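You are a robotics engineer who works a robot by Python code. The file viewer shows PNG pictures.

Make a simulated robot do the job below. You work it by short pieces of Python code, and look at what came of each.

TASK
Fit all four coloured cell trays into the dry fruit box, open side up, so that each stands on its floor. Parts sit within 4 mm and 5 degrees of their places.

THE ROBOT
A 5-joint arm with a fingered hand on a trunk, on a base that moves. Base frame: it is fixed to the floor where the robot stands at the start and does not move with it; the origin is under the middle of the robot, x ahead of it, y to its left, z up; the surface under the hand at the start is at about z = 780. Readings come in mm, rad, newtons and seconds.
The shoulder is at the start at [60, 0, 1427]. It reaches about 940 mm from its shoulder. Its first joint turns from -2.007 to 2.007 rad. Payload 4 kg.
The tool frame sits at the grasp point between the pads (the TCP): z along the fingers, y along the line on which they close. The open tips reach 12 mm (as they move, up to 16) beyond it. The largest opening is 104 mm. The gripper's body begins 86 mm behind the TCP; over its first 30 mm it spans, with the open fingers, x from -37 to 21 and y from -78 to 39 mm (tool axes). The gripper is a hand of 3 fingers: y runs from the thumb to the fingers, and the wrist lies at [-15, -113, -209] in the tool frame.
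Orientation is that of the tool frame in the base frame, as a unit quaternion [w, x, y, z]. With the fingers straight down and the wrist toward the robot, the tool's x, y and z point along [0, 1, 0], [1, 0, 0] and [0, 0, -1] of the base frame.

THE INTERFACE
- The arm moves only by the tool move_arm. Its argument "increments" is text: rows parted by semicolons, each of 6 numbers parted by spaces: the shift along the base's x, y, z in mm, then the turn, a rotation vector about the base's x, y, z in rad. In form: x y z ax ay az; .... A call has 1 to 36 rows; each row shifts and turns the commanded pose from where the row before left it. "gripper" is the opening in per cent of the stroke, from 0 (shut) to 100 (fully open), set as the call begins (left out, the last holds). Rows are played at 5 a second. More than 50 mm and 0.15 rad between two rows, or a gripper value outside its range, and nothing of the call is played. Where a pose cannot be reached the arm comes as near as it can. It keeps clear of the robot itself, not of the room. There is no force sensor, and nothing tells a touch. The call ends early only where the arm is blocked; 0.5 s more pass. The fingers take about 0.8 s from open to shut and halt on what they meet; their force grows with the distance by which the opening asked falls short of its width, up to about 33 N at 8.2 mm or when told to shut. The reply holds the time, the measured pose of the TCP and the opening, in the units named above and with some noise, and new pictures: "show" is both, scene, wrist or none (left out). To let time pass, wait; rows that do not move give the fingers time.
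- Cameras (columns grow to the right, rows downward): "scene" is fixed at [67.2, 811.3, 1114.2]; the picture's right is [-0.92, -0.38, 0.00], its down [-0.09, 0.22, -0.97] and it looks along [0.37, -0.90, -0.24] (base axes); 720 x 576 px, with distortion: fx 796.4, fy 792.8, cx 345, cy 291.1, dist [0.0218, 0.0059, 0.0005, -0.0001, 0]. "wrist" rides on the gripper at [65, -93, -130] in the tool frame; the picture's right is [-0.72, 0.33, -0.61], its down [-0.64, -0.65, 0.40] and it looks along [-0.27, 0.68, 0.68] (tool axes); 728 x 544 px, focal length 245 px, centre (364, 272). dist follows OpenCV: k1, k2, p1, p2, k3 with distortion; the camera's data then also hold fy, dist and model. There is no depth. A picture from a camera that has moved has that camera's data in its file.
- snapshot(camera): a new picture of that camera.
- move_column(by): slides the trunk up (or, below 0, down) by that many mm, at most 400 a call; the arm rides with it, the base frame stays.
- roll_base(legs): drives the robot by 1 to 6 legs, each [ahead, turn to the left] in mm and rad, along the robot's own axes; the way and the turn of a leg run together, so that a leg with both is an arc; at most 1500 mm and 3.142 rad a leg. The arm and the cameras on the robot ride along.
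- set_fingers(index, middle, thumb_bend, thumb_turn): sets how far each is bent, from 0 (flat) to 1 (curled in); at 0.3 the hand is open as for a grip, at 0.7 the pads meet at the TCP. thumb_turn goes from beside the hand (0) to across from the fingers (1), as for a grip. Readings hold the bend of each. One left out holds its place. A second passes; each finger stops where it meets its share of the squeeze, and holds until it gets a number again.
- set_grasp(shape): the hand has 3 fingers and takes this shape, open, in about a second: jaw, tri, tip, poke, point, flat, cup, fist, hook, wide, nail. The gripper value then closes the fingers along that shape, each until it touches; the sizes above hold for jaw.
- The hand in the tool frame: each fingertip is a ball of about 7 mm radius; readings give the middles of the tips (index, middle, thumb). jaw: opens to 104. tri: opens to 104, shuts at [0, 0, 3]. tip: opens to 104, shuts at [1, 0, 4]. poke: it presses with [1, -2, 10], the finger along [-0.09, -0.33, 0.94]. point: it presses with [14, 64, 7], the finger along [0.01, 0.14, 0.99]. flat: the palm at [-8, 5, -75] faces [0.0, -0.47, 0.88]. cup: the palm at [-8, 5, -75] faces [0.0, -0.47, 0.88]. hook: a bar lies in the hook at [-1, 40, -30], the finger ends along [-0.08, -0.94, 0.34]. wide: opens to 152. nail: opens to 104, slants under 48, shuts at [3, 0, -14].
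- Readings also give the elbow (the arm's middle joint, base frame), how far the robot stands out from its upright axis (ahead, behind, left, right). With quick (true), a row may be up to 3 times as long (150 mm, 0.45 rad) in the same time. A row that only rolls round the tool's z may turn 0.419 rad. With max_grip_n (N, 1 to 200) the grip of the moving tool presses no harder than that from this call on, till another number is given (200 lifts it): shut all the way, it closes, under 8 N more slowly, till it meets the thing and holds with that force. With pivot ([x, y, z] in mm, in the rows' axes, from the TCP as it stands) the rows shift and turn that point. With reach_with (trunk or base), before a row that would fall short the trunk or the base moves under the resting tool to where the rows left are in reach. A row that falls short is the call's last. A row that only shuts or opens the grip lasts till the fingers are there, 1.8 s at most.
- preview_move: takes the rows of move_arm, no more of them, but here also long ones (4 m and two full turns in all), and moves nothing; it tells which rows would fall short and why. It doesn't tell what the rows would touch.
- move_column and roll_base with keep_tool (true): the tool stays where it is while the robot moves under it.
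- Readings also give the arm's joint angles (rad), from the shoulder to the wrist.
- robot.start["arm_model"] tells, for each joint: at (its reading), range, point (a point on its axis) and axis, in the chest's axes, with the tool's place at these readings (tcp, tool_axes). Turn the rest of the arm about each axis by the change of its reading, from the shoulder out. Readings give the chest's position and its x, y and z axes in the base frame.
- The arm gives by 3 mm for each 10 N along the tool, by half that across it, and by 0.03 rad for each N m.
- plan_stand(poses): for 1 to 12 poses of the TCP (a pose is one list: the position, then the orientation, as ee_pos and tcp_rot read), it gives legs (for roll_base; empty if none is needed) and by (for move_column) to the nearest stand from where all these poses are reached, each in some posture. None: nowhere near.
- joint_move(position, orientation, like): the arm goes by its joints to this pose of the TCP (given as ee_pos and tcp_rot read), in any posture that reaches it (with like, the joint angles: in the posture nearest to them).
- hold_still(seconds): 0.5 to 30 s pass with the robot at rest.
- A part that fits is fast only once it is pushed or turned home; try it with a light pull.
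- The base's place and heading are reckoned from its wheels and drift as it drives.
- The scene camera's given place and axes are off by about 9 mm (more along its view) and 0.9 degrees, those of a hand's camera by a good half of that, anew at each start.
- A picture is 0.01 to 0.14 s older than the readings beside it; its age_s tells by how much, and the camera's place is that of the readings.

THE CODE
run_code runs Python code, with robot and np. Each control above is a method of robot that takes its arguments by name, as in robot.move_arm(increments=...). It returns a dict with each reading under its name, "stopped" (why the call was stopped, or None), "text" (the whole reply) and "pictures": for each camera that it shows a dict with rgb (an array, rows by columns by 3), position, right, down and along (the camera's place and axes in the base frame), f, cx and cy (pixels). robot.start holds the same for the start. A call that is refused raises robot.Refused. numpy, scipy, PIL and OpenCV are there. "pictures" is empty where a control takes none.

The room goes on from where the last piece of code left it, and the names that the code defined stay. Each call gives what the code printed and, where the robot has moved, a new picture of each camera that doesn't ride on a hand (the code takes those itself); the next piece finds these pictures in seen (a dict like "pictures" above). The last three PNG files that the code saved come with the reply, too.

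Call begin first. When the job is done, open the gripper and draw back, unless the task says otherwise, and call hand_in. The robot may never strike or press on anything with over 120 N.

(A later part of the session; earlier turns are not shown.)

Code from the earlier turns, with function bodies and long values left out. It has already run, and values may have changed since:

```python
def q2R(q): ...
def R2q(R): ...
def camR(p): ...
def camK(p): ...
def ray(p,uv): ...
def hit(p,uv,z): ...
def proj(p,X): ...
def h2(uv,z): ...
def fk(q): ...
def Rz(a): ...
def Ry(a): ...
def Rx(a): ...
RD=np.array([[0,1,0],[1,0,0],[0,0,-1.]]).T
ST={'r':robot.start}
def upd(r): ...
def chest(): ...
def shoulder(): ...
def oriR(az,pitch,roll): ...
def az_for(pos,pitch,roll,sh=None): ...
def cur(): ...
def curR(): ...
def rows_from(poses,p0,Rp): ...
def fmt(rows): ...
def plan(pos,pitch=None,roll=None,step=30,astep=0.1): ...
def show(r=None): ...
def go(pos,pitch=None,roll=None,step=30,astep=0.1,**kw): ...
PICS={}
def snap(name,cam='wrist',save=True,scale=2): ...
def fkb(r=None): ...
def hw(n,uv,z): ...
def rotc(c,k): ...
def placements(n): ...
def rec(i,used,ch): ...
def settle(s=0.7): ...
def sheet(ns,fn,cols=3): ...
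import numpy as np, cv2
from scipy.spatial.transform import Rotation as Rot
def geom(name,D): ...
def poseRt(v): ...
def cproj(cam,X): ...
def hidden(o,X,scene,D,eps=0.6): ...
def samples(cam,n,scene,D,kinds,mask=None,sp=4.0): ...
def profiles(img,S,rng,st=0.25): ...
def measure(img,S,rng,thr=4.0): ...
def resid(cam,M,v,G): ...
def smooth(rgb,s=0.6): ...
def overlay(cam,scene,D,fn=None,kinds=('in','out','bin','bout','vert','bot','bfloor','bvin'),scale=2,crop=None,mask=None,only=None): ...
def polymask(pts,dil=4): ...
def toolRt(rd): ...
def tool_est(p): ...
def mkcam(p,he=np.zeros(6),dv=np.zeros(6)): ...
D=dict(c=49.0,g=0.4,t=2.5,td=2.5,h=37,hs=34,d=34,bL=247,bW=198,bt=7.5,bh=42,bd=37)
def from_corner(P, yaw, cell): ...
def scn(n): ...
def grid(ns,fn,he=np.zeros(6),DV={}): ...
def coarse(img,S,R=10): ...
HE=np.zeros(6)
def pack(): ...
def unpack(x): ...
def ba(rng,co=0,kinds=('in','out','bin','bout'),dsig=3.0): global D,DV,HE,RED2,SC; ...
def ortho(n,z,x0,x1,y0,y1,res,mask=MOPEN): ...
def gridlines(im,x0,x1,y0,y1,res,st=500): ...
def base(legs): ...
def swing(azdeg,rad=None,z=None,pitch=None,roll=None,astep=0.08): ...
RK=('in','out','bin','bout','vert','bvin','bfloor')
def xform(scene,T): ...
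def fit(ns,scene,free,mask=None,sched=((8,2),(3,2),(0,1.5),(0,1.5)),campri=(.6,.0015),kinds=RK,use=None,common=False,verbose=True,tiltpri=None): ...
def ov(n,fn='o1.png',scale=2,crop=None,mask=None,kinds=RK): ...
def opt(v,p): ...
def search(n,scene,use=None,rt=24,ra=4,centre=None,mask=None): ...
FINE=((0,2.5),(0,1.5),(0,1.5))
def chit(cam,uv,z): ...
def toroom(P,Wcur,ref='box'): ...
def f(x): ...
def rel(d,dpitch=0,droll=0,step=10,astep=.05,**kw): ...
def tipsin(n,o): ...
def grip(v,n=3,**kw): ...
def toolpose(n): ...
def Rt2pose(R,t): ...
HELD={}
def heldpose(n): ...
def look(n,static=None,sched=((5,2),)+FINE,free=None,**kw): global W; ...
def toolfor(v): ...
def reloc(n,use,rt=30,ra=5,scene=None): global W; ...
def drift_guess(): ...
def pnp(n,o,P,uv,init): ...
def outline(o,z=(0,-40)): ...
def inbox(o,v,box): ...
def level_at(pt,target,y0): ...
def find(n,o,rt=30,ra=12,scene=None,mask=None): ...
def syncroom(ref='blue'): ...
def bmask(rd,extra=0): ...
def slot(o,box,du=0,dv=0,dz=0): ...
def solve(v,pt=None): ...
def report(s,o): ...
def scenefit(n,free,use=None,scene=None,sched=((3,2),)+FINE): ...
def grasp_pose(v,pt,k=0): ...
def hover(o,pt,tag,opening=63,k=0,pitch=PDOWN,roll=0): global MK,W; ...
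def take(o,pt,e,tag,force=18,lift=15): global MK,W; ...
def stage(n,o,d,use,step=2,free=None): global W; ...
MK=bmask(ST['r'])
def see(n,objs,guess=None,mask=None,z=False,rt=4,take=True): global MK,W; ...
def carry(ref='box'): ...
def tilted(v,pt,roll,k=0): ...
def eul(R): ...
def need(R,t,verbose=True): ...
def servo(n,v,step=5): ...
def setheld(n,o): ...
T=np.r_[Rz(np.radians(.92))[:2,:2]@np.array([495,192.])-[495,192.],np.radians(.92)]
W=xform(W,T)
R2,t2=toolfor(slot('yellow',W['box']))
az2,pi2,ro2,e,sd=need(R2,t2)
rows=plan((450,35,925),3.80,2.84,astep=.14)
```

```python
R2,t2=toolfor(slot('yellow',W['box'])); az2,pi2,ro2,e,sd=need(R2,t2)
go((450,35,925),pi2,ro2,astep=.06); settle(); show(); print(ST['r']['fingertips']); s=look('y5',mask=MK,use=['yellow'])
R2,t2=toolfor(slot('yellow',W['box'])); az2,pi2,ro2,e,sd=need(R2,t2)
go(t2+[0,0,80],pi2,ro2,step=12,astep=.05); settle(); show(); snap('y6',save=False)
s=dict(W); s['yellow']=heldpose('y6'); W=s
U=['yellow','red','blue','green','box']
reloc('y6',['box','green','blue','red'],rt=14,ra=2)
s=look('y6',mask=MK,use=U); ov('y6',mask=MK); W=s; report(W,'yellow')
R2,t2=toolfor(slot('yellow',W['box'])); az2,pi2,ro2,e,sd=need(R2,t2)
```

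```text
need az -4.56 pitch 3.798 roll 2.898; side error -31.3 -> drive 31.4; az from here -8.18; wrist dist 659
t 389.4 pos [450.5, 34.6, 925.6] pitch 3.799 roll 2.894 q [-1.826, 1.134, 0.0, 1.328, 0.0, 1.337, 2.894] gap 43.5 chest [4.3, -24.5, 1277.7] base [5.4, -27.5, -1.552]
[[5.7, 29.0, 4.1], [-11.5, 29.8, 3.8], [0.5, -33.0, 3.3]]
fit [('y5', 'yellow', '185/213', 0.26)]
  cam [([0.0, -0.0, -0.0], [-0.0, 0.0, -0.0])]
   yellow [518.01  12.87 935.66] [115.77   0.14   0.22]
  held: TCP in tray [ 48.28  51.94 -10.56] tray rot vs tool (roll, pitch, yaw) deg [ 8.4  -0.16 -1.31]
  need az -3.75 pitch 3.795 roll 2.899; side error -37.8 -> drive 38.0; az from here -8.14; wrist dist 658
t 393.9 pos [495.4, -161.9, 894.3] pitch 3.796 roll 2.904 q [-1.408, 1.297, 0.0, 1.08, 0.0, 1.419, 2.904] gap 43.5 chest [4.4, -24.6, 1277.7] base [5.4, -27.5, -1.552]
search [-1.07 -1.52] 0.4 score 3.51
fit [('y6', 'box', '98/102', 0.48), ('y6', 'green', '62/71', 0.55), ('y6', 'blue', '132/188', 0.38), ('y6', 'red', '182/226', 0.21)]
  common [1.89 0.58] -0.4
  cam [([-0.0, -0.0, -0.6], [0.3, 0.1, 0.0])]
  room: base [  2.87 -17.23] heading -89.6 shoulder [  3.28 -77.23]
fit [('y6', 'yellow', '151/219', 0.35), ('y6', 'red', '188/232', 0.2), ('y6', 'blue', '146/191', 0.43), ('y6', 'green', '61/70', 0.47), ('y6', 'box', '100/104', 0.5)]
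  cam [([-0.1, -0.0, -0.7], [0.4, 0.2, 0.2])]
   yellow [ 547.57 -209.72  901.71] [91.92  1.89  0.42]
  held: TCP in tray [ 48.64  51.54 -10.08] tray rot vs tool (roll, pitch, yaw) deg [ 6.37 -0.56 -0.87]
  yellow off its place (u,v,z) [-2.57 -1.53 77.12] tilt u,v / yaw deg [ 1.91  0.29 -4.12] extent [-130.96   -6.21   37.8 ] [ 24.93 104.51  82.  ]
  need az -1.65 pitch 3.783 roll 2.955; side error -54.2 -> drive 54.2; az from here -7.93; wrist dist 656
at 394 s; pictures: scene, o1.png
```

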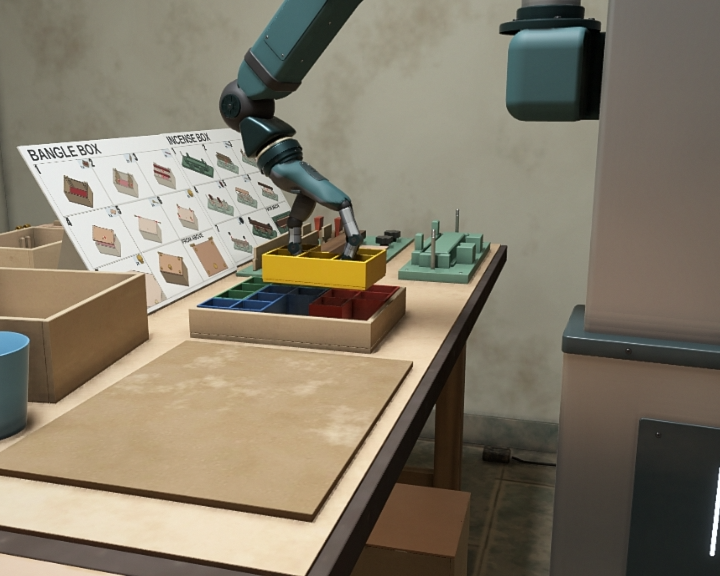

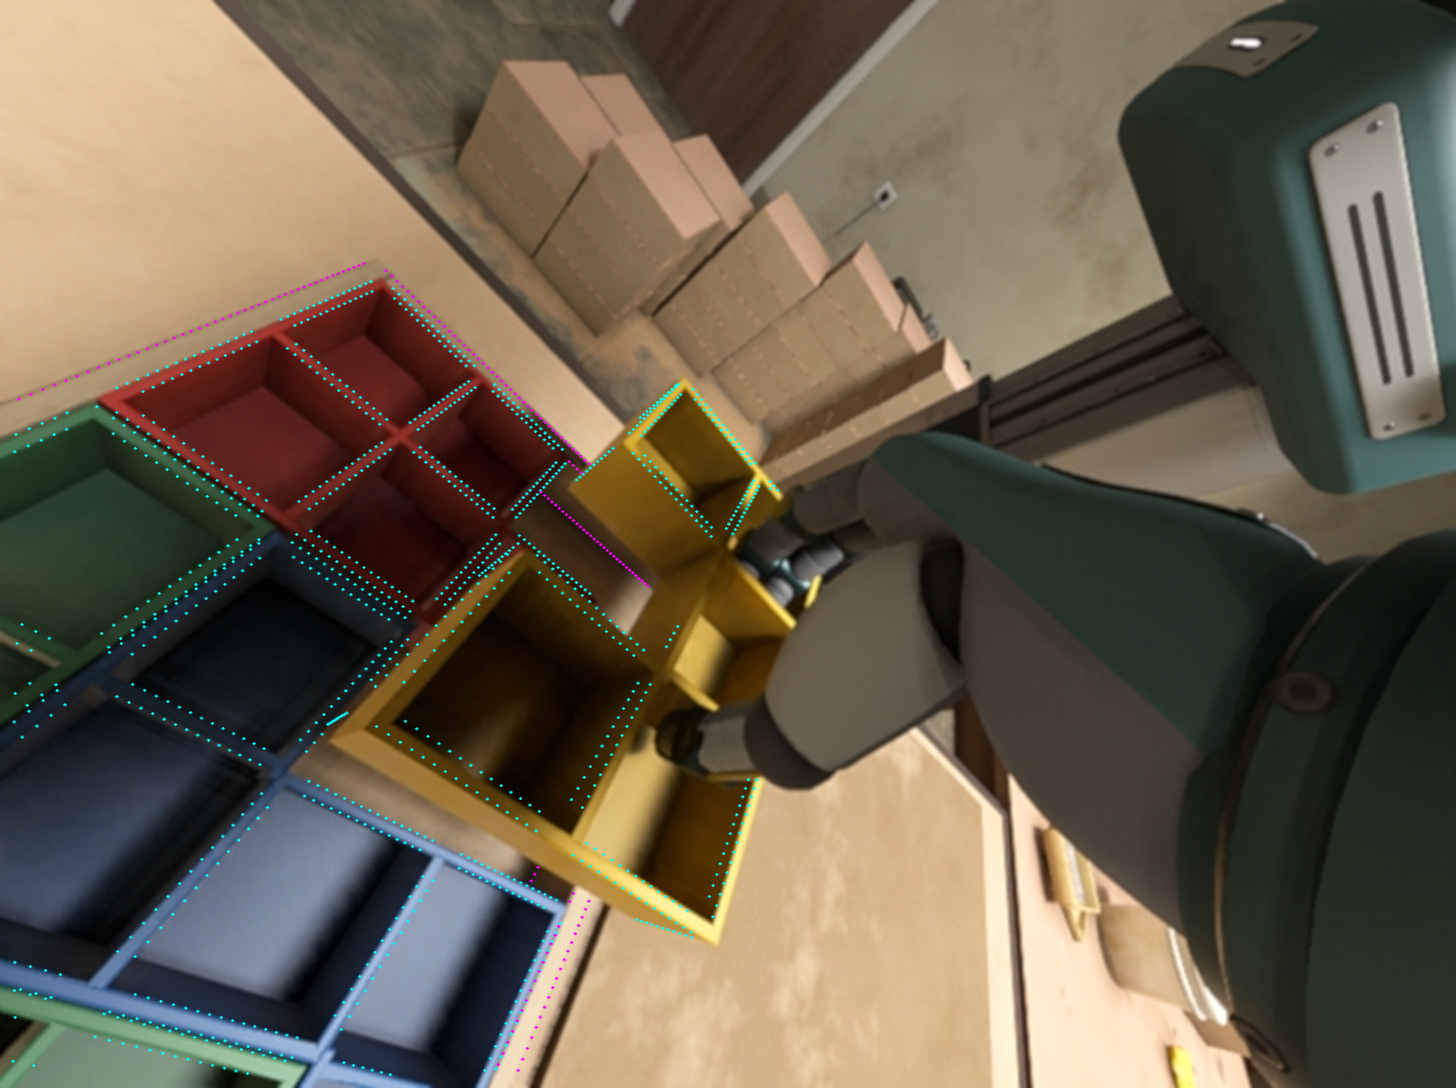

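```python
_prof=profiles
def profiles(img,S,rng,st=0.25):
    k,V=_prof(img,S,rng,st); return k,V*(130/(V.max(2).mean(1)+25))[:,None,None].clip(0.8,3)
def score(n,s,o,mask):
    p=PICS[n]; cam=mkcam(p,HE,p['dv']); S=samples(cam,o,s,D,list(RK),mask); M=measure(p['sm'],S,1.5); return (np.exp(-(M['off']/.7)**2)*M['w']).sum()/M['tot']
def refit(n,o,s0,use,trials=((0,0),(1,0),(-1,0),(2,0),(-2,0),(0,.8),(0,-.8),(1,.8),(1,-.8),(-1,.8),(-1,-.8))):
    """multi-start fit of the held tray: sag about the closing line and yaw about the TCP"""
    R,t=toolpose(n); Ro,to=poseRt(s0[o]); out=[]; dv=PICS[n]['dv'].copy()
    for a,b in trials:
        Q=Rot.from_rotvec(R[:,1]*np.radians(a)+np.array([0,0,np.radians(b)])).as_matrix(); s=dict(s0); s[o]=Rt2pose(Q@Ro,Q@(to-t)+t)
        s=fit([n],s,{o:[0,1,2,3,4,5]},sched=((0,2),(0,1.5)),mask=MK,use=[o],verbose=False); out.append((score(n,s,o,MK),s))
    out.sort(key=lambda x:-x[0]); print('  scores',[round(x[0],2) for x in out]); setheld_from(n,o,out[0][1])
    s=dict(s0); PICS[n]['dv']=dv; s[o]=heldpose(n)
    s=fit([n],s,{o:[0,1,2,3,4,5]},sched=FINE,mask=MK,use=use); setheld(n,o); return s
def setheld_from(n,o,s):
    R,t=PICS[n]['tool']; Ro,to=poseRt(s[o]); HELD['R']=R.T@Ro; HELD['t']=R.T@(to-t)
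W=refit('y6','yellow',W,U); report(W,'yellow'); ov('y6',mask=MK,scale=4,crop=(130,170,450,500))
need(*toolfor(slot('yellow',W['box'])))
```

```text
scores [np.float64(0.39), np.float64(0.39), np.float64(0.39), np.float64(0.39), np.float64(0.38), np.float64(0.38), np.float64(0.38), np.float64(0.38), np.float64(0.36), np.float64(0.31), np.float64(0.31)]
fit [('y6', 'yellow', '153/219', 0.35), ('y6', 'red', '190/232', 0.25), ('y6', 'blue', '152/191', 0.51), ('y6', 'green', '61/70', 0.41), ('y6', 'box', '101/103', 0.46)]
  cam [([-0.1, -0.0, -0.8], [0.2, 0.2, 0.1])]
   yellow [ 547.52 -209.77  901.55] [91.88  1.98  0.42]
  held: TCP in tray [ 48.62  51.53 -10.09] tray rot vs tool (roll, pitch, yaw) deg [ 6.27 -0.55 -0.9 ]
  yellow off its place (u,v,z) [-2.6  -1.55 77.01] tilt u,v / yaw deg [ 2.01  0.28 -4.15] extent [-131.     -6.26   37.61] [ 24.93 104.61  81.96]
  need az -1.48 pitch 3.783 roll 2.958; side error -55.5 -> drive 55.6; az from here -7.92; wrist dist 655
at 394 s; pictures: o1.png
```

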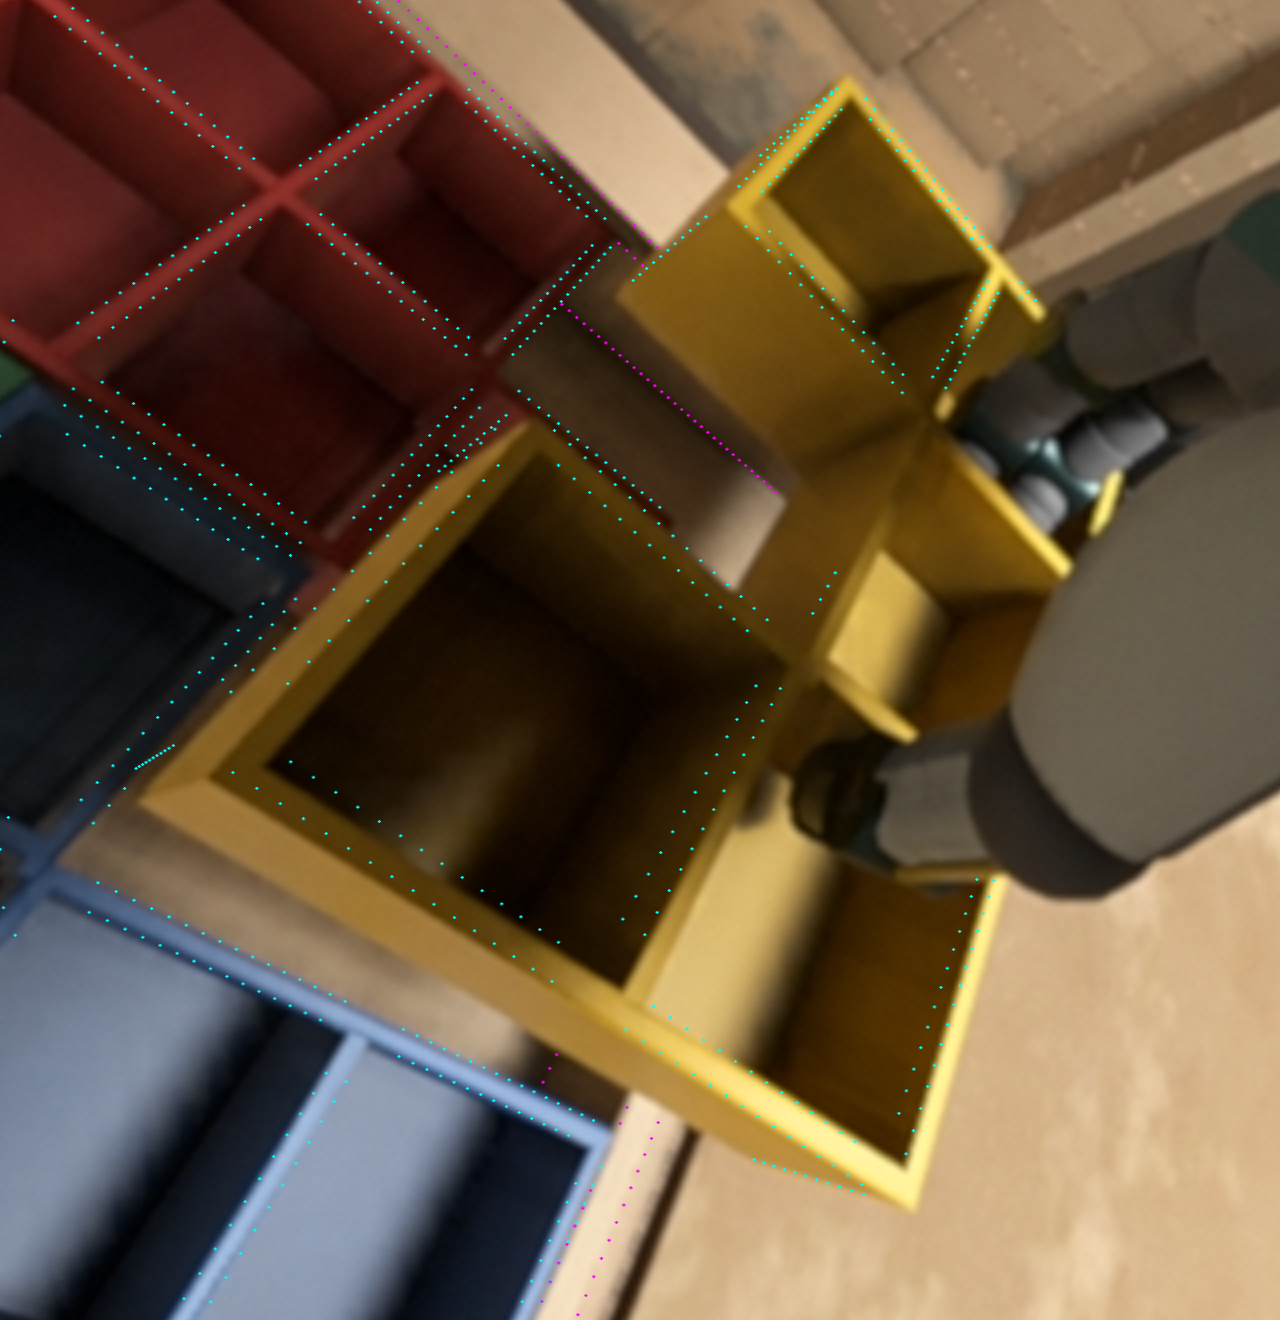

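```python
def c2(uv,x0=130,y0=170,k=4): return (np.array(uv,float)+.5)/k*2+np.array([x0,y0])*2-.5
v=pnp('y6','yellow',[(-24.5,-24.5,0),(-21.3,-21.3,0),(-24.5,-24.5,-36),(-24.5,24.5,0),(74.5,-24.5,0),(71.3,-21.3,0),(-24.5,124.5,0),(-24.5,75.5,0),(-24.5,75.5,-36)],c2([(212,778),(268,768),(140,800),(532,424),(915,1208),(905,1170),(848,76),(730,207),(617,293)]),W['yellow'])
s=dict(W); s['yellow']=v
s=fit(['y6'],s,{'yellow':[0,1,2,3,4,5]},sched=FINE,mask=MK,use=U,campri=(1.5,.003)); setheld('y6','yellow'); print(score('y6',s,'yellow',MK)); W=s
report(W,'yellow'); ov('y6',mask=MK,scale=3,crop=(0,120,450,544))
need(*toolfor(slot('yellow',W['box'])))
```

```text
pnp [ 548.81 -206.53  904.51] [93.45  0.51 -0.09] 0.9898131688840976
fit [('y6', 'yellow', '185/211', 0.2), ('y6', 'red', '190/233', 0.26), ('y6', 'blue', '154/194', 0.54), ('y6', 'green', '61/70', 0.33), ('y6', 'box', '101/103', 0.44)]
  cam [([-0.1, 0.0, -0.9], [-0.4, 0.2, 0.3])]
   yellow [ 548.96 -207.02  904.53] [93.48  0.02 -0.49]
  held: TCP in tray [ 47.73  51.92 -10.75] tray rot vs tool (roll, pitch, yaw) deg [8.23 0.17 0.75]
0.6456578229994174
  yellow off its place (u,v,z) [-1.8  -0.28 78.2 ] tilt u,v / yaw deg [-0.02 -0.49 -2.56] extent [-128.65   -3.07   40.5 ] [ 24.95 102.5   81.78]
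  need az -5.44 pitch 3.802 roll 2.906; side error -24.3 -> drive 24.4; az from here -8.25; wrist dist 661
at 394 s; pictures: o1.png
```

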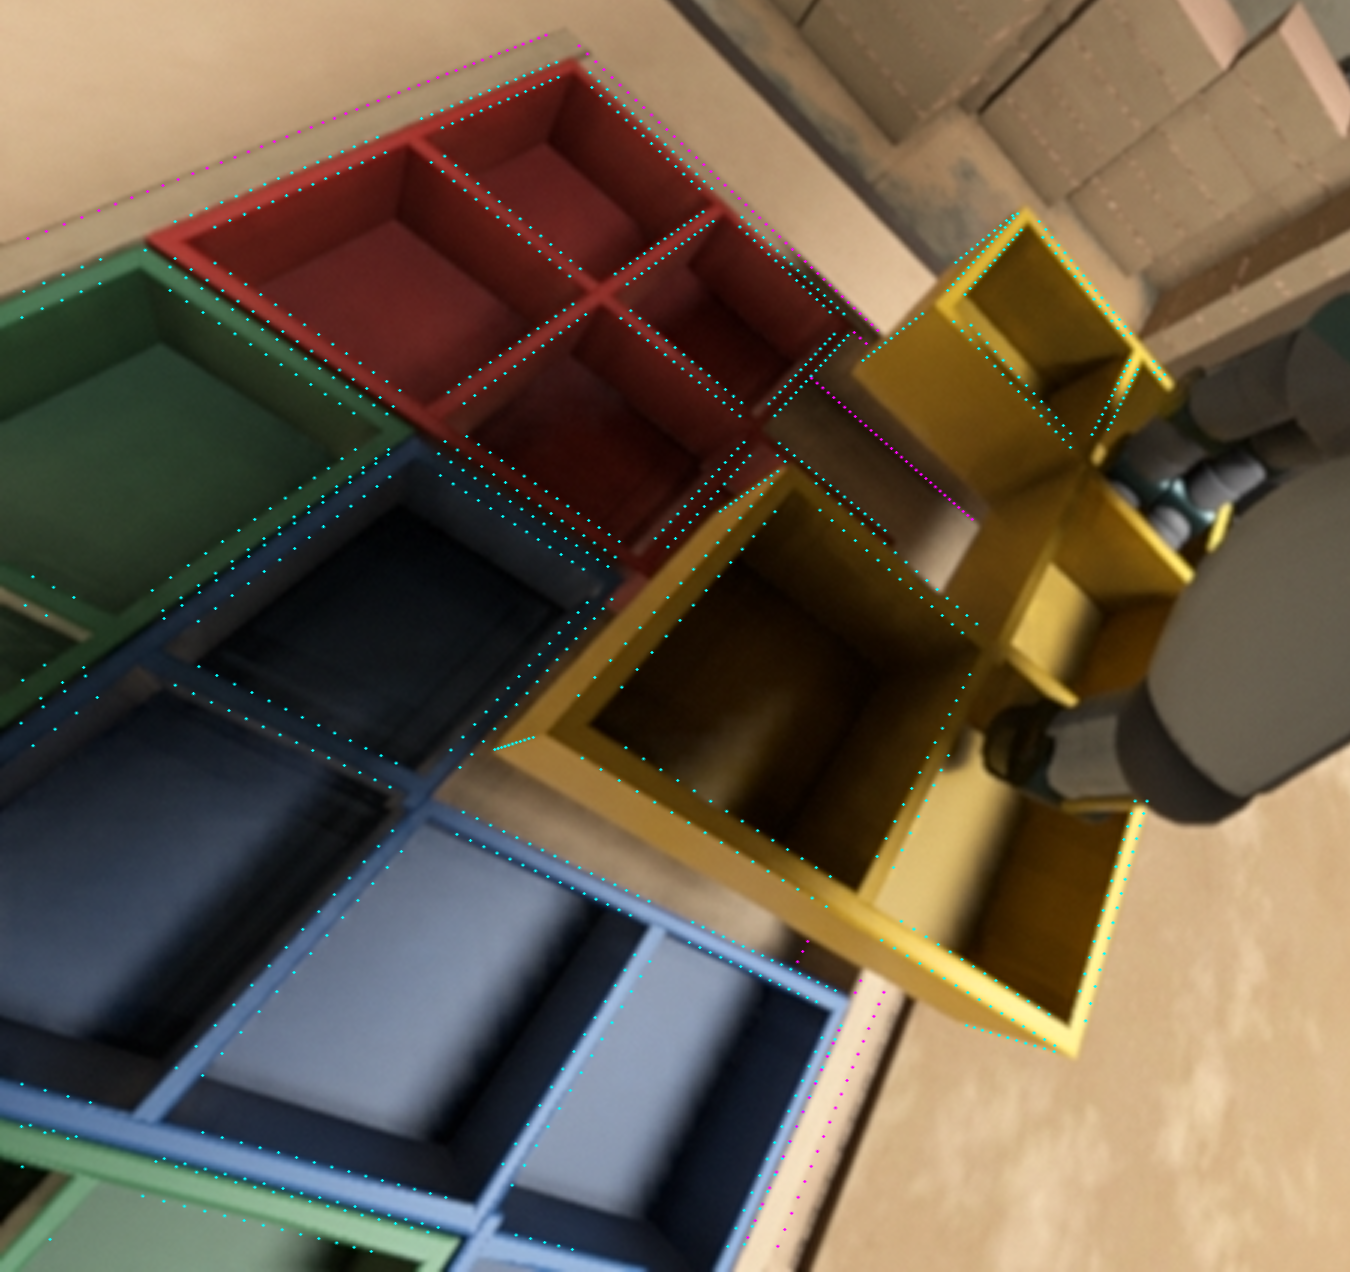

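```python
def look2(n,free=None,trials=((0,0),(1,0),(-1,0),(0,1),(0,-1),(0,2),(0,-2))):
    global W
    snap(n,save=False); o=HELD['o']; s=dict(W); s[o]=heldpose(n); PICS[n]['tool']=tool_est(PICS[n]); PICS[n]['dv']=np.zeros(6)
    R,t=toolpose(n); Ro,to=poseRt(s[o]); out=[]
    for a,b in trials:
        Q=Rot.from_rotvec(R[:,1]*np.radians(a)+np.array([0,0,np.radians(b)])).as_matrix(); s1=dict(s); s1[o]=Rt2pose(Q@Ro,Q@(to-t)+t)
        s1=fit([n],s1,{o:[0,1,2,3,4,5]},sched=((0,2),(0,1.5)),mask=MK,use=[o],verbose=False); out.append((score(n,s1,o,MK),s1))
    out.sort(key=lambda x:-x[0]); print('  scores',[round(float(x[0]),2) for x in out]); s=out[0][1]
    fr={o:[0,1,2,3,4,5]}; fr.update(free or {})
    W=fit([n],s,fr,sched=FINE,mask=MK,use=U,campri=(1.0,.002)); setheld(n,o); return report(W,o)
base([[26,0]])
x=solve(slot('yellow',W['box'],-0.8,0,60)); go(x[:3],x[3],x[4],step=8,astep=.03); settle(); show(); snap('y7',save=False)
s=dict(W); s['yellow']=heldpose('y7'); W=s; reloc('y7',['box','green','blue','red'],rt=6,ra=1)
d,e=look2('y7'); ov('y7',mask=MK,scale=3,crop=(0,120,450,544)); need(*toolfor(slot('yellow',W['box'])))
```

```text
t 395.0 pos [494.7, -188.8, 893.0] pitch 3.796 roll 2.904 q [-1.408, 1.297, 0.0, 1.08, 0.0, 1.419, 2.904] gap 43.2 chest [4.4, -52.2, 1277.4] base [5.6, -50.8, -1.554]
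   heading -88.82 shoulder [   5.64 -112.19] out [286.0, 286.0, 661.0, 326.0]
  solve: tcp [ 494.42 -162.29  875.15] pitch 3.802 roll 2.915 tilt left [-0.3   0.03]
t 396.9 pos [495.4, -161.4, 876.8] pitch 3.805 roll 2.913 q [-1.463, 1.339, 0.0, 1.058, 0.0, 1.408, 2.913] gap 43.2 chest [3.8, -51.9, 1278.2] base [5.6, -50.7, -1.554]
search [-0.9  -0.79] 0.2 score 3.62
fit [('y7', 'box', '66/74', 0.45), ('y7', 'green', '60/67', 0.42), ('y7', 'blue', '122/186', 0.62), ('y7', 'red', '200/246', 0.21)]
  common [0.55 0.64] -0.13
  cam [([-0.0, 0.0, -0.5], [0.7, -0.2, 0.0])]
  room: base [  2.19 -43.74] heading -89.7 shoulder [   2.53 -103.74]
  scores [0.61, 0.61, 0.37, 0.36, 0.32, 0.27, 0.16]
fit [('y7', 'yellow', '189/213', 0.21), ('y7', 'red', '196/244', 0.24), ('y7', 'blue', '130/185', 0.42), ('y7', 'green', '59/67', 0.47), ('y7', 'box', '67/72', 0.43)]
  cam [([-0.4, -0.2, -0.9], [0.7, 0.3, 0.9])]
   yellow [ 550.36 -206.02  886.28] [94.83 -0.32  0.33]
  held: TCP in tray [ 48.41  51.99 -10.63] tray rot vs tool (roll, pitch, yaw) deg [ 8.34 -0.03 -0.68]
  yellow off its place (u,v,z) [-0.92 -0.46 60.53] tilt u,v / yaw deg [-0.28  0.35 -1.28] extent [-126.86   -1.8    22.79] [ 24.55 100.7   64.2 ]
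  need az -4.17 pitch 3.798 roll 2.902; side error -7.7 -> drive 7.7; az from here -5.06; wrist dist 657
at 397 s; pictures: scene, o1.png
```

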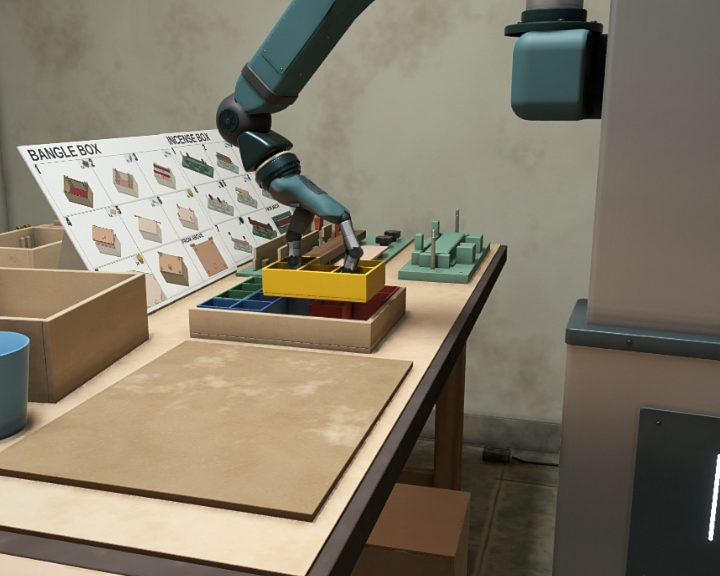

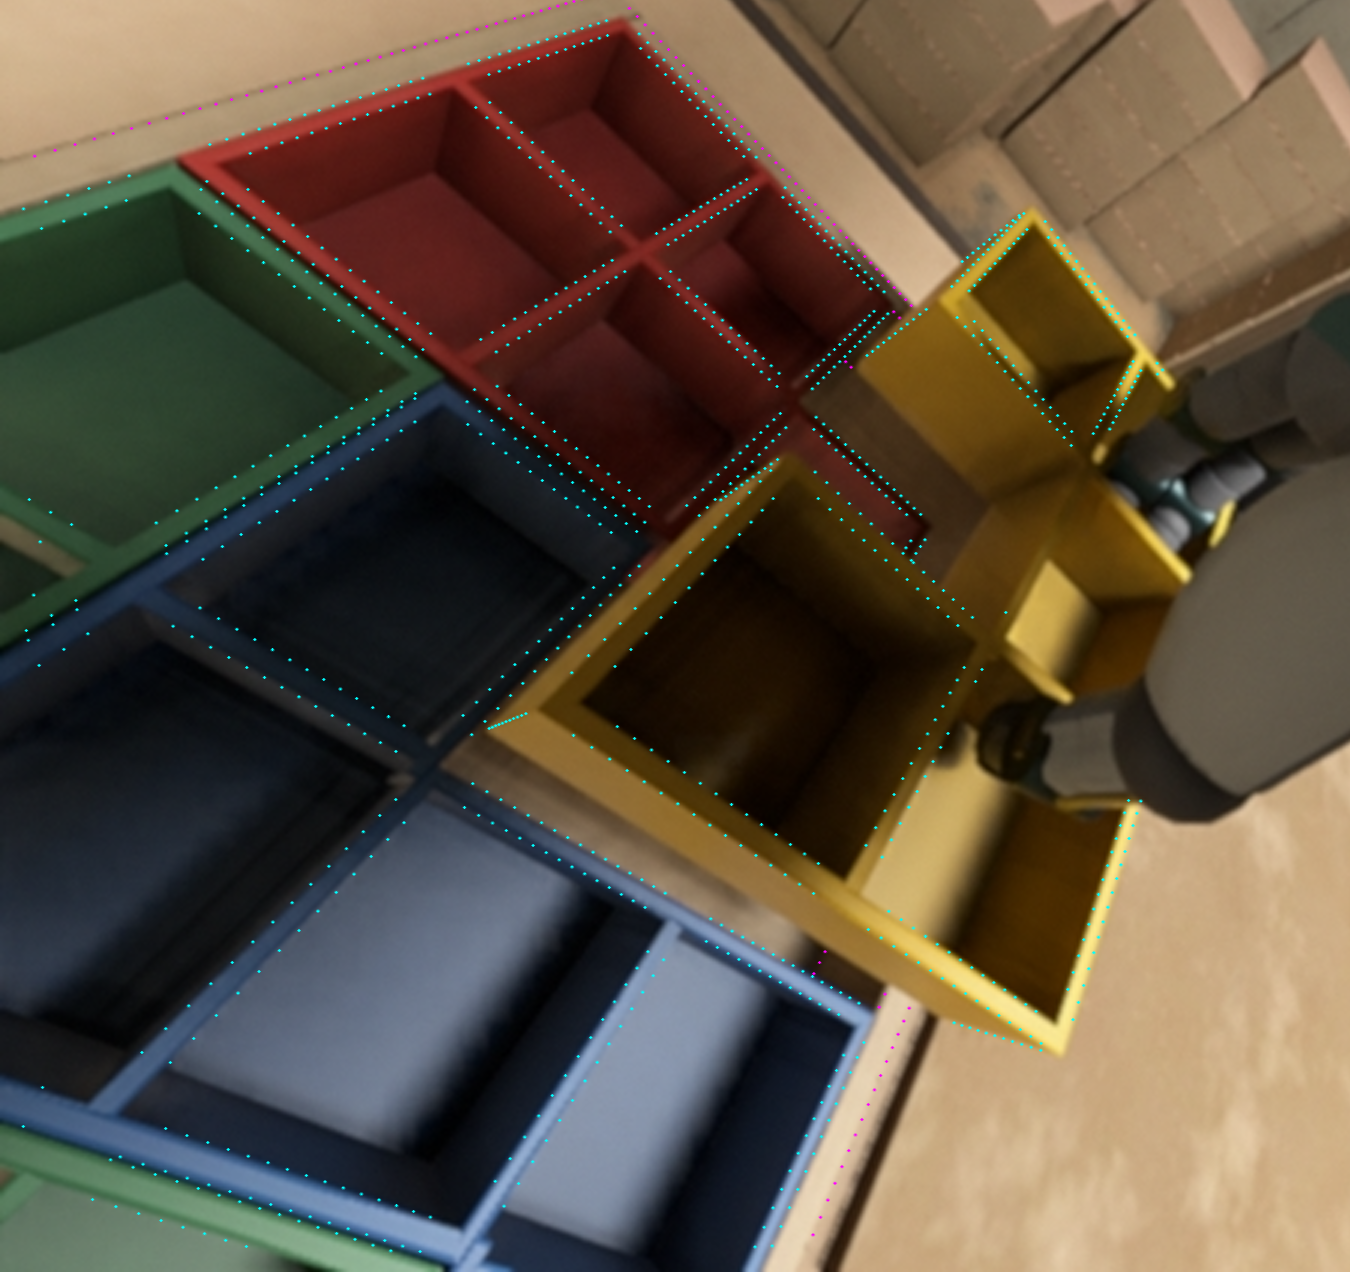

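```python
def gaps(s):
    """gaps at the foot of the yellow tray to its neighbours (mm), seen from above"""
    Ry_,ty=poseRt(s['yellow']); out={}
    def inn(o,p): R,t=poseRt(s[o]); return R.T@(Ry_@np.array([p[0],p[1],-34.])+ty-t)
    def inv(o,p): R,t=poseRt(s[o]); q=R@np.array(p,float)+t; q=Ry_.T@(q-ty); return q
    out['far-blue']=[25.5-inn('blue',p)[0] for p in((-24.5,-24.5),(74.5,-24.5))]
    out['farleg-blue']=[inn('blue',p)[1]-24.5 for p in((-24.5,-24.5),(-24.5,24.5))]
    out['notch far']=[inn('red',p)[0]-74.5 for p in((-24.5,24.5),(25.5,24.5))]
    out['notch near']=[25.5-inn('red',p)[0] for p in((-24.5,75.5),(25.5,75.5))]
    out['notch root']=[inn('red',p)[1]-124.5 for p in((25.5,24.5),(25.5,75.5))]
    out['nearleg-red']=[inn('red',p)[1]-74.5 for p in((-24.5,75.5),(-24.5,124.5))]
    out['near wall']=[inn('box',p)[0]+D['bL']/2 for p in((-24.5,124.5),(74.5,124.5))]
    out['left wall']=[D['bW']/2-inn('box',p)[1] for p in((74.5,-24.5),(74.5,124.5))]
    print('  gaps',{k:np.round(v,1).tolist() for k,v in out.items()}); return out
gaps(W)
s=fit(['y7'],W,{'yellow':[0,1,2,3,4,5],'blue':[0,1,3],'red':[0,1,3],'green':[0,1,3]},sched=((0,3),(0,2),(0,2),(0,1.5)),mask=MK,use=U,campri=(1.0,.002)); gaps(s)
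for o in('blue','red','green','yellow'): report(s,o)
ov('y7',mask=MK,scale=3,crop=(0,120,450,544))
```

```text
gaps {'far-blue': [4.0, 2.1], 'farleg-blue': [-0.5, 0.4], 'notch far': [-0.2, 0.6], 'notch near': [2.2, 1.4], 'notch root': [1.1, 1.9], 'nearleg-red': [1.9, 2.7], 'near wall': [-1.2, 1.0], 'left wall': [3.5, 0.2]}
fit [('y7', 'yellow', '189/213', 0.21), ('y7', 'red', '195/244', 0.23), ('y7', 'blue', '139/185', 0.48), ('y7', 'green', '64/67', 0.21), ('y7', 'box', '76/80', 0.29)]
  cam [([0.6, -0.4, -1.0], [0.1, 0.4, -0.0])]
   yellow [ 551.27 -206.25  886.25] [94.78 -0.37  0.33]
   blue [ 558.76 -254.87  825.9 ] [5.92]
   red [ 462.31 -315.53  825.9 ] [5.68]
   green [ 562.2  -304.82  825.78] [5.51]
  gaps {'far-blue': [4.1, 2.2], 'farleg-blue': [-0.5, 0.4], 'notch far': [-0.3, 0.5], 'notch near': [2.3, 1.5], 'notch root': [1.1, 1.9], 'nearleg-red': [1.9, 2.7], 'near wall': [-0.4, 1.9], 'left wall': [3.9, 0.4]}
  blue off its place (u,v,z) [ 1.71 -1.2   0.  ] tilt u,v / yaw deg [ 0.    0.   -0.19] extent [-23.03 -50.78 -37.06] [126.46  98.38   2.94]
  red off its place (u,v,z) [-0.51 -1.31  0.  ] tilt u,v / yaw deg [ 0.    0.   -0.44] extent [-125.5  -101.14  -37.06] [-25.37  48.22   2.94]
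  green off its place (u,v,z) [-0.04 -1.81 -0.12] tilt u,v / yaw deg [ 0.   0.  -0.6] extent [ -25.1  -101.88  -37.18] [125.45  47.63   2.82]
  yellow off its place (u,v,z) [-0.01 -0.74 60.49] tilt u,v / yaw deg [-0.33  0.37 -1.33] extent [-126.01   -2.19   22.7 ] [ 25.5  100.47  64.22]
at 397 s; pictures: o1.png
```

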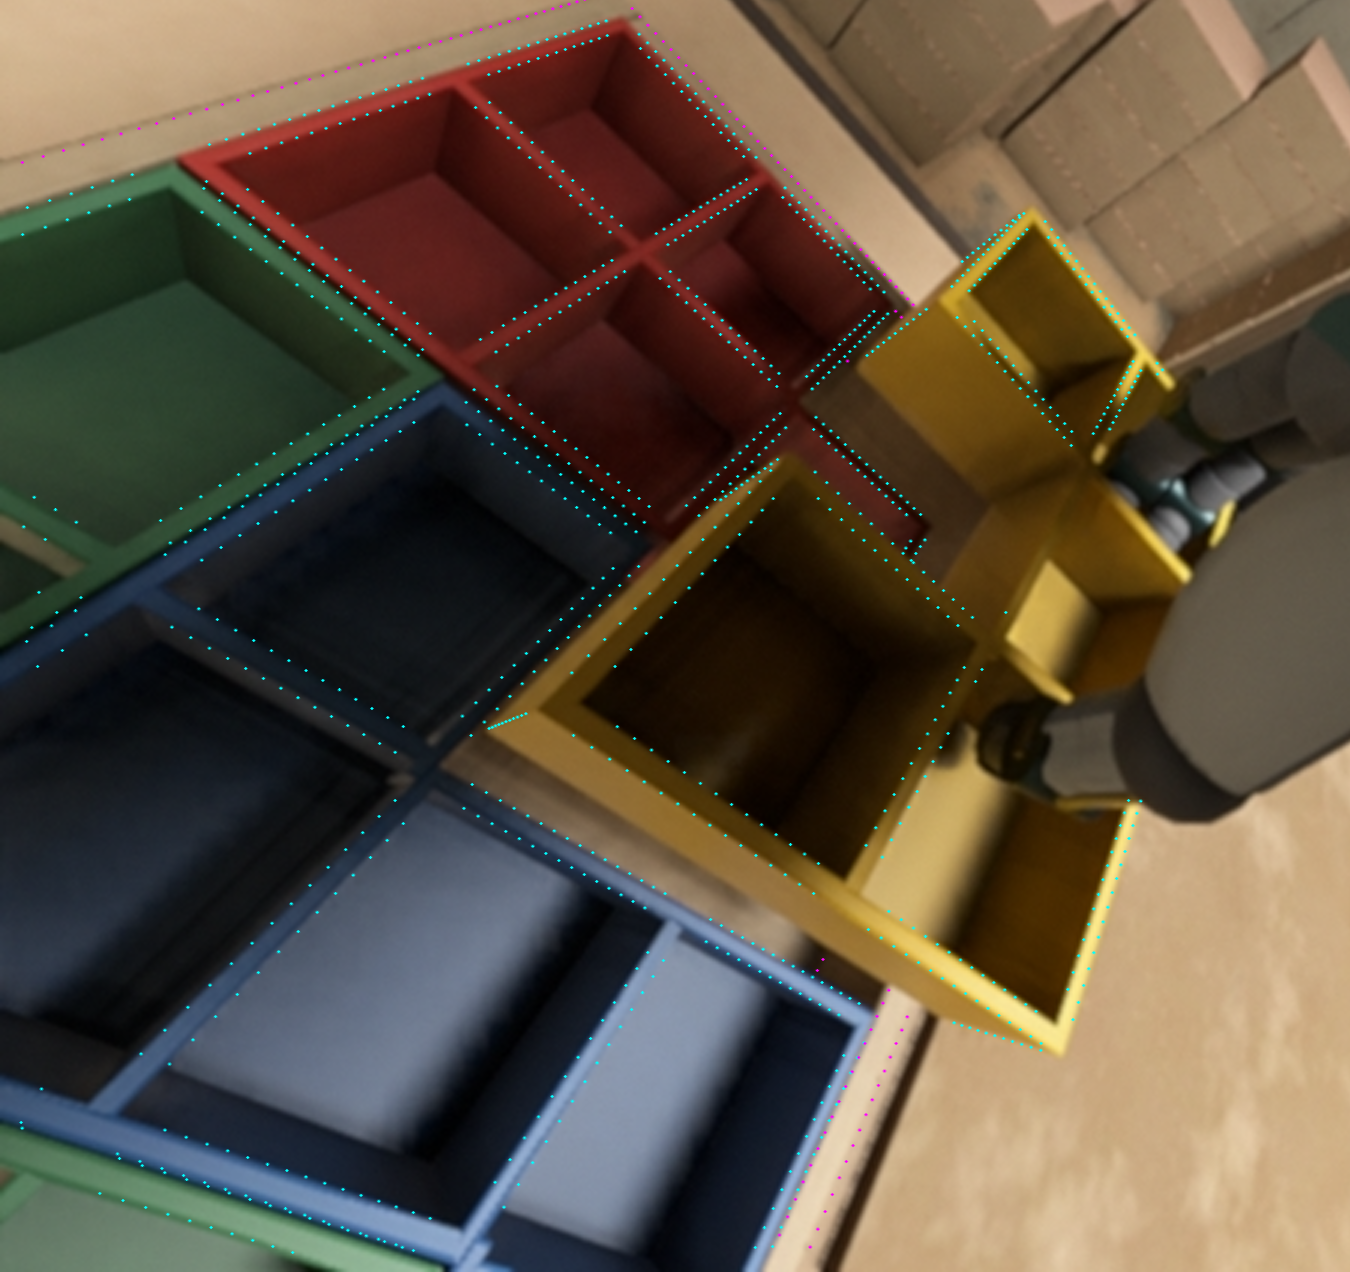

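```python
W=s
def tgt(dz,du=0.4,dv=-0.5):
    """yellow's place, taken from the red tray's pose"""
    p=opt(W['red'],(100+du,100+0.9,0)); return [p[0],p[1],825.9+dz,W['red'][3]+np.pi/2+np.radians(.12)]
servo('y7',tgt(42)); d,e=look2('y8'); gaps(W); ov('y8',mask=MK,scale=3,crop=(0,100,450,544))
```

```text
solve: tcp [ 495.63 -162.28  857.27] pitch 3.798 roll 2.886 tilt left [ 0.54 -0.05]
  servo [  0.26   0.12 -18.39] dpitch -0.0054 droll -0.0263
  scores [0.63, 0.63, 0.63, 0.63, 0.62, 0.35, 0.2]
fit [('y8', 'yellow', '183/212', 0.21), ('y8', 'red', '190/250', 0.25), ('y8', 'blue', '128/175', 0.48), ('y8', 'green', '50/53', 0.1), ('y8', 'box', '74/75', 0.31)]
  cam [([0.5, -0.6, -0.2], [0.1, 0.3, 0.8])]
   yellow [ 552.51 -205.01  867.5 ] [96.38  0.59 -0.  ]
  held: TCP in tray [ 48.06  52.01 -10.68] tray rot vs tool (roll, pitch, yaw) deg [8.22 0.11 0.01]
  yellow off its place (u,v,z) [ 0.51 -1.02 41.85] tilt u,v / yaw deg [ 0.59 -0.07  0.26] extent [-124.19   -0.86    4.14] [25.31 99.22 45.33]
  gaps {'far-blue': [1.8, 2.6], 'farleg-blue': [1.8, 1.4], 'notch far': [2.0, 1.4], 'notch near': [-0.0, 0.6], 'notch root': [2.1, 1.5], 'nearleg-red': [1.5, 0.9], 'near wall': [1.9, 1.4], 'left wall': [1.5, 2.2]}
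at 399 s; pictures: scene, o1.png
```

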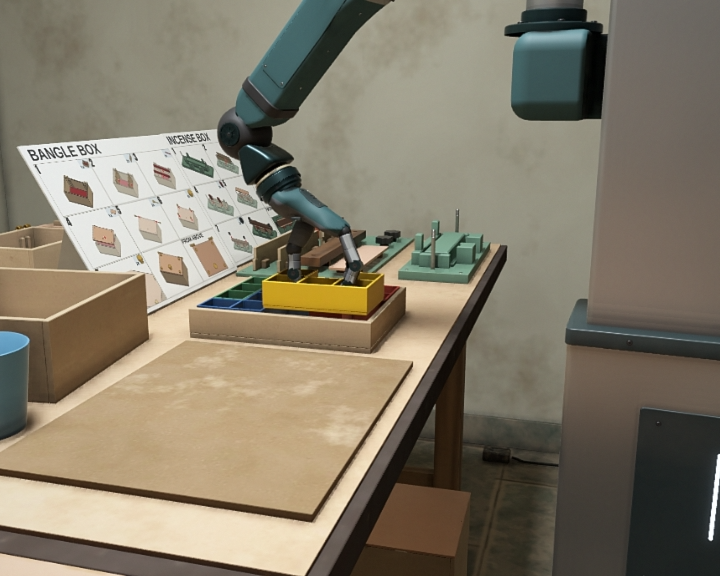

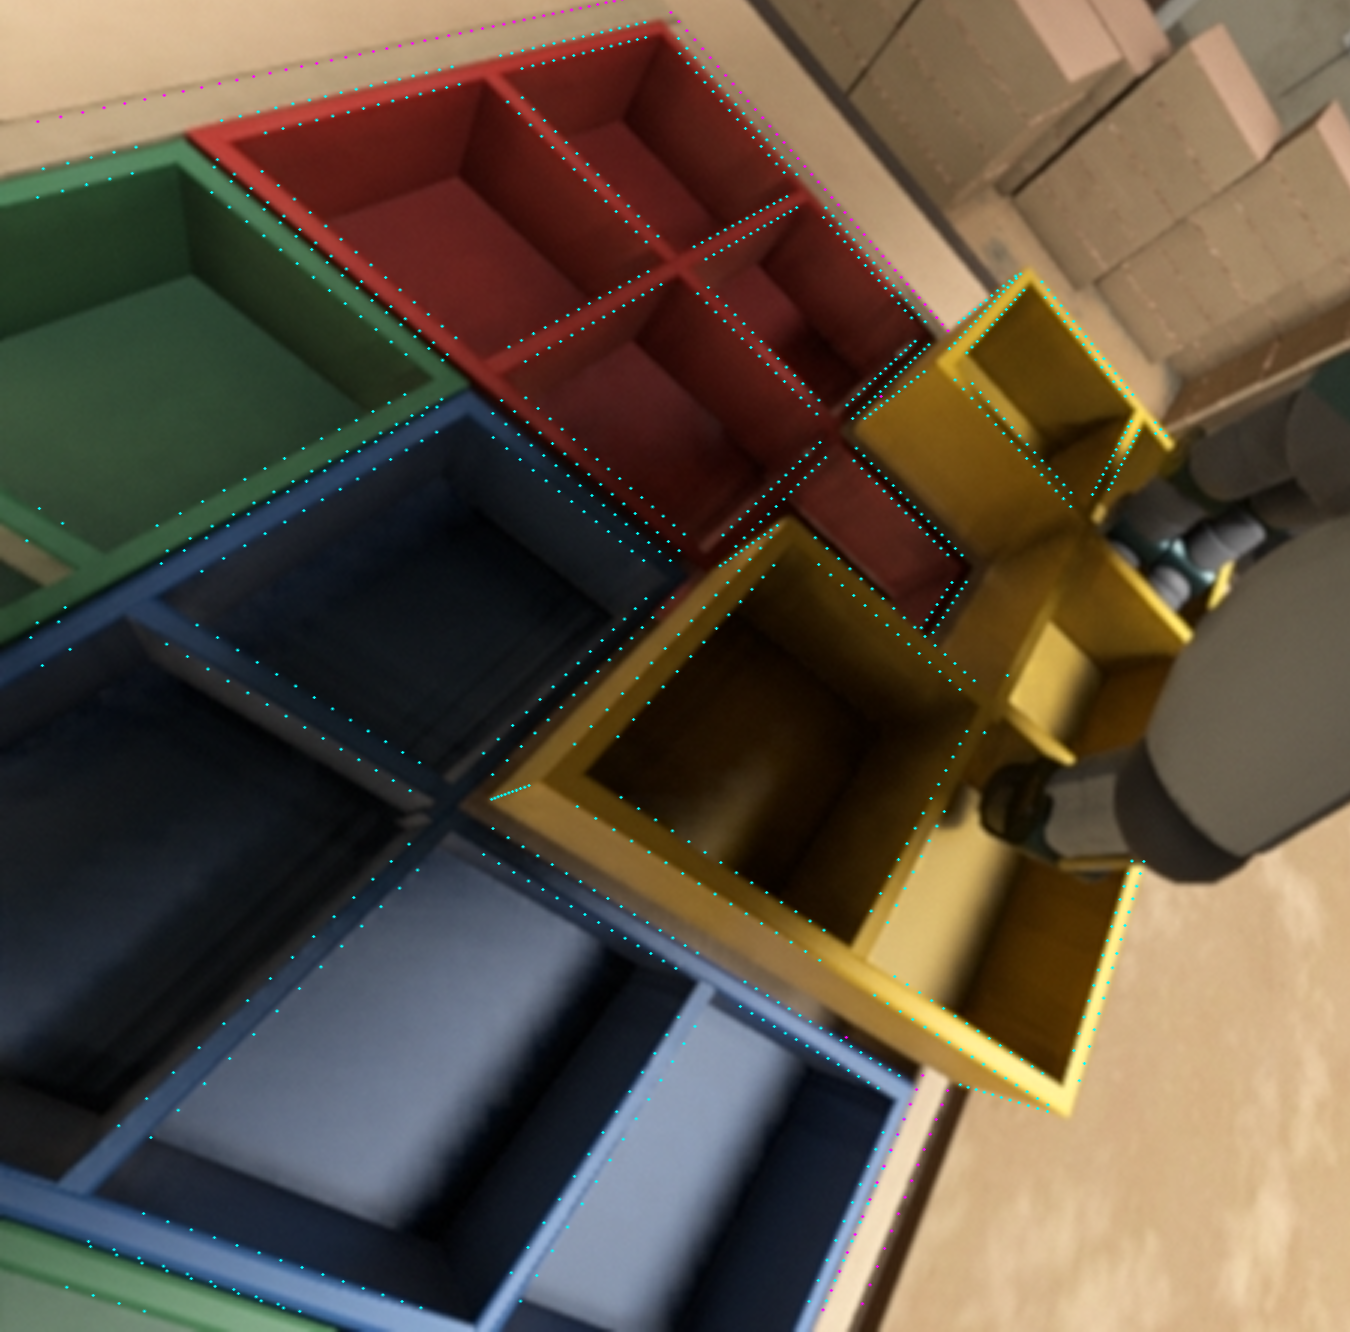

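```python
Rb=poseRt(W['box'])[0]
rel(Rb@[-0.5,0,-2],step=1); rel([0,0,-5],step=1); settle(); d,e=look2('y9'); gaps(W); print(ST['r']['fingertips']); ov('y9',mask=MK,scale=3,crop=(0,100,450,544))
```

```text
scores [0.64, 0.63, 0.63, 0.63, 0.59, 0.52, 0.22]
fit [('y9', 'yellow', '190/214', 0.18), ('y9', 'red', '189/252', 0.28), ('y9', 'blue', '116/167', 0.4), ('y9', 'green', '47/48', 0.17), ('y9', 'box', '65/65', 0.27)]
  cam [([0.6, -0.5, -1.2], [1.1, 0.1, 0.6])]
   yellow [ 551.46 -206.03  860.86] [95.89  0.58  0.04]
  held: TCP in tray [ 48.31  52.06 -10.67] tray rot vs tool (roll, pitch, yaw) deg [ 8.29  0.08 -0.48]
  yellow off its place (u,v,z) [-0.39 -1.5  35.24] tilt u,v / yaw deg [ 0.58 -0.02 -0.22] extent [-125.1    -1.29   -2.4 ] [24.29 98.69 38.65]
  gaps {'far-blue': [3.2, 3.2], 'farleg-blue': [0.7, 0.7], 'notch far': [0.6, 0.5], 'notch near': [1.4, 1.5], 'notch root': [1.4, 1.2], 'nearleg-red': [1.2, 1.0], 'near wall': [0.5, 0.9], 'left wall': [2.6, 2.1]}
[[5.7, 29.0, 4.1], [-11.5, 29.8, 3.8], [0.9, -32.7, 3.4]]
at 401 s; pictures: scene, o1.png
```

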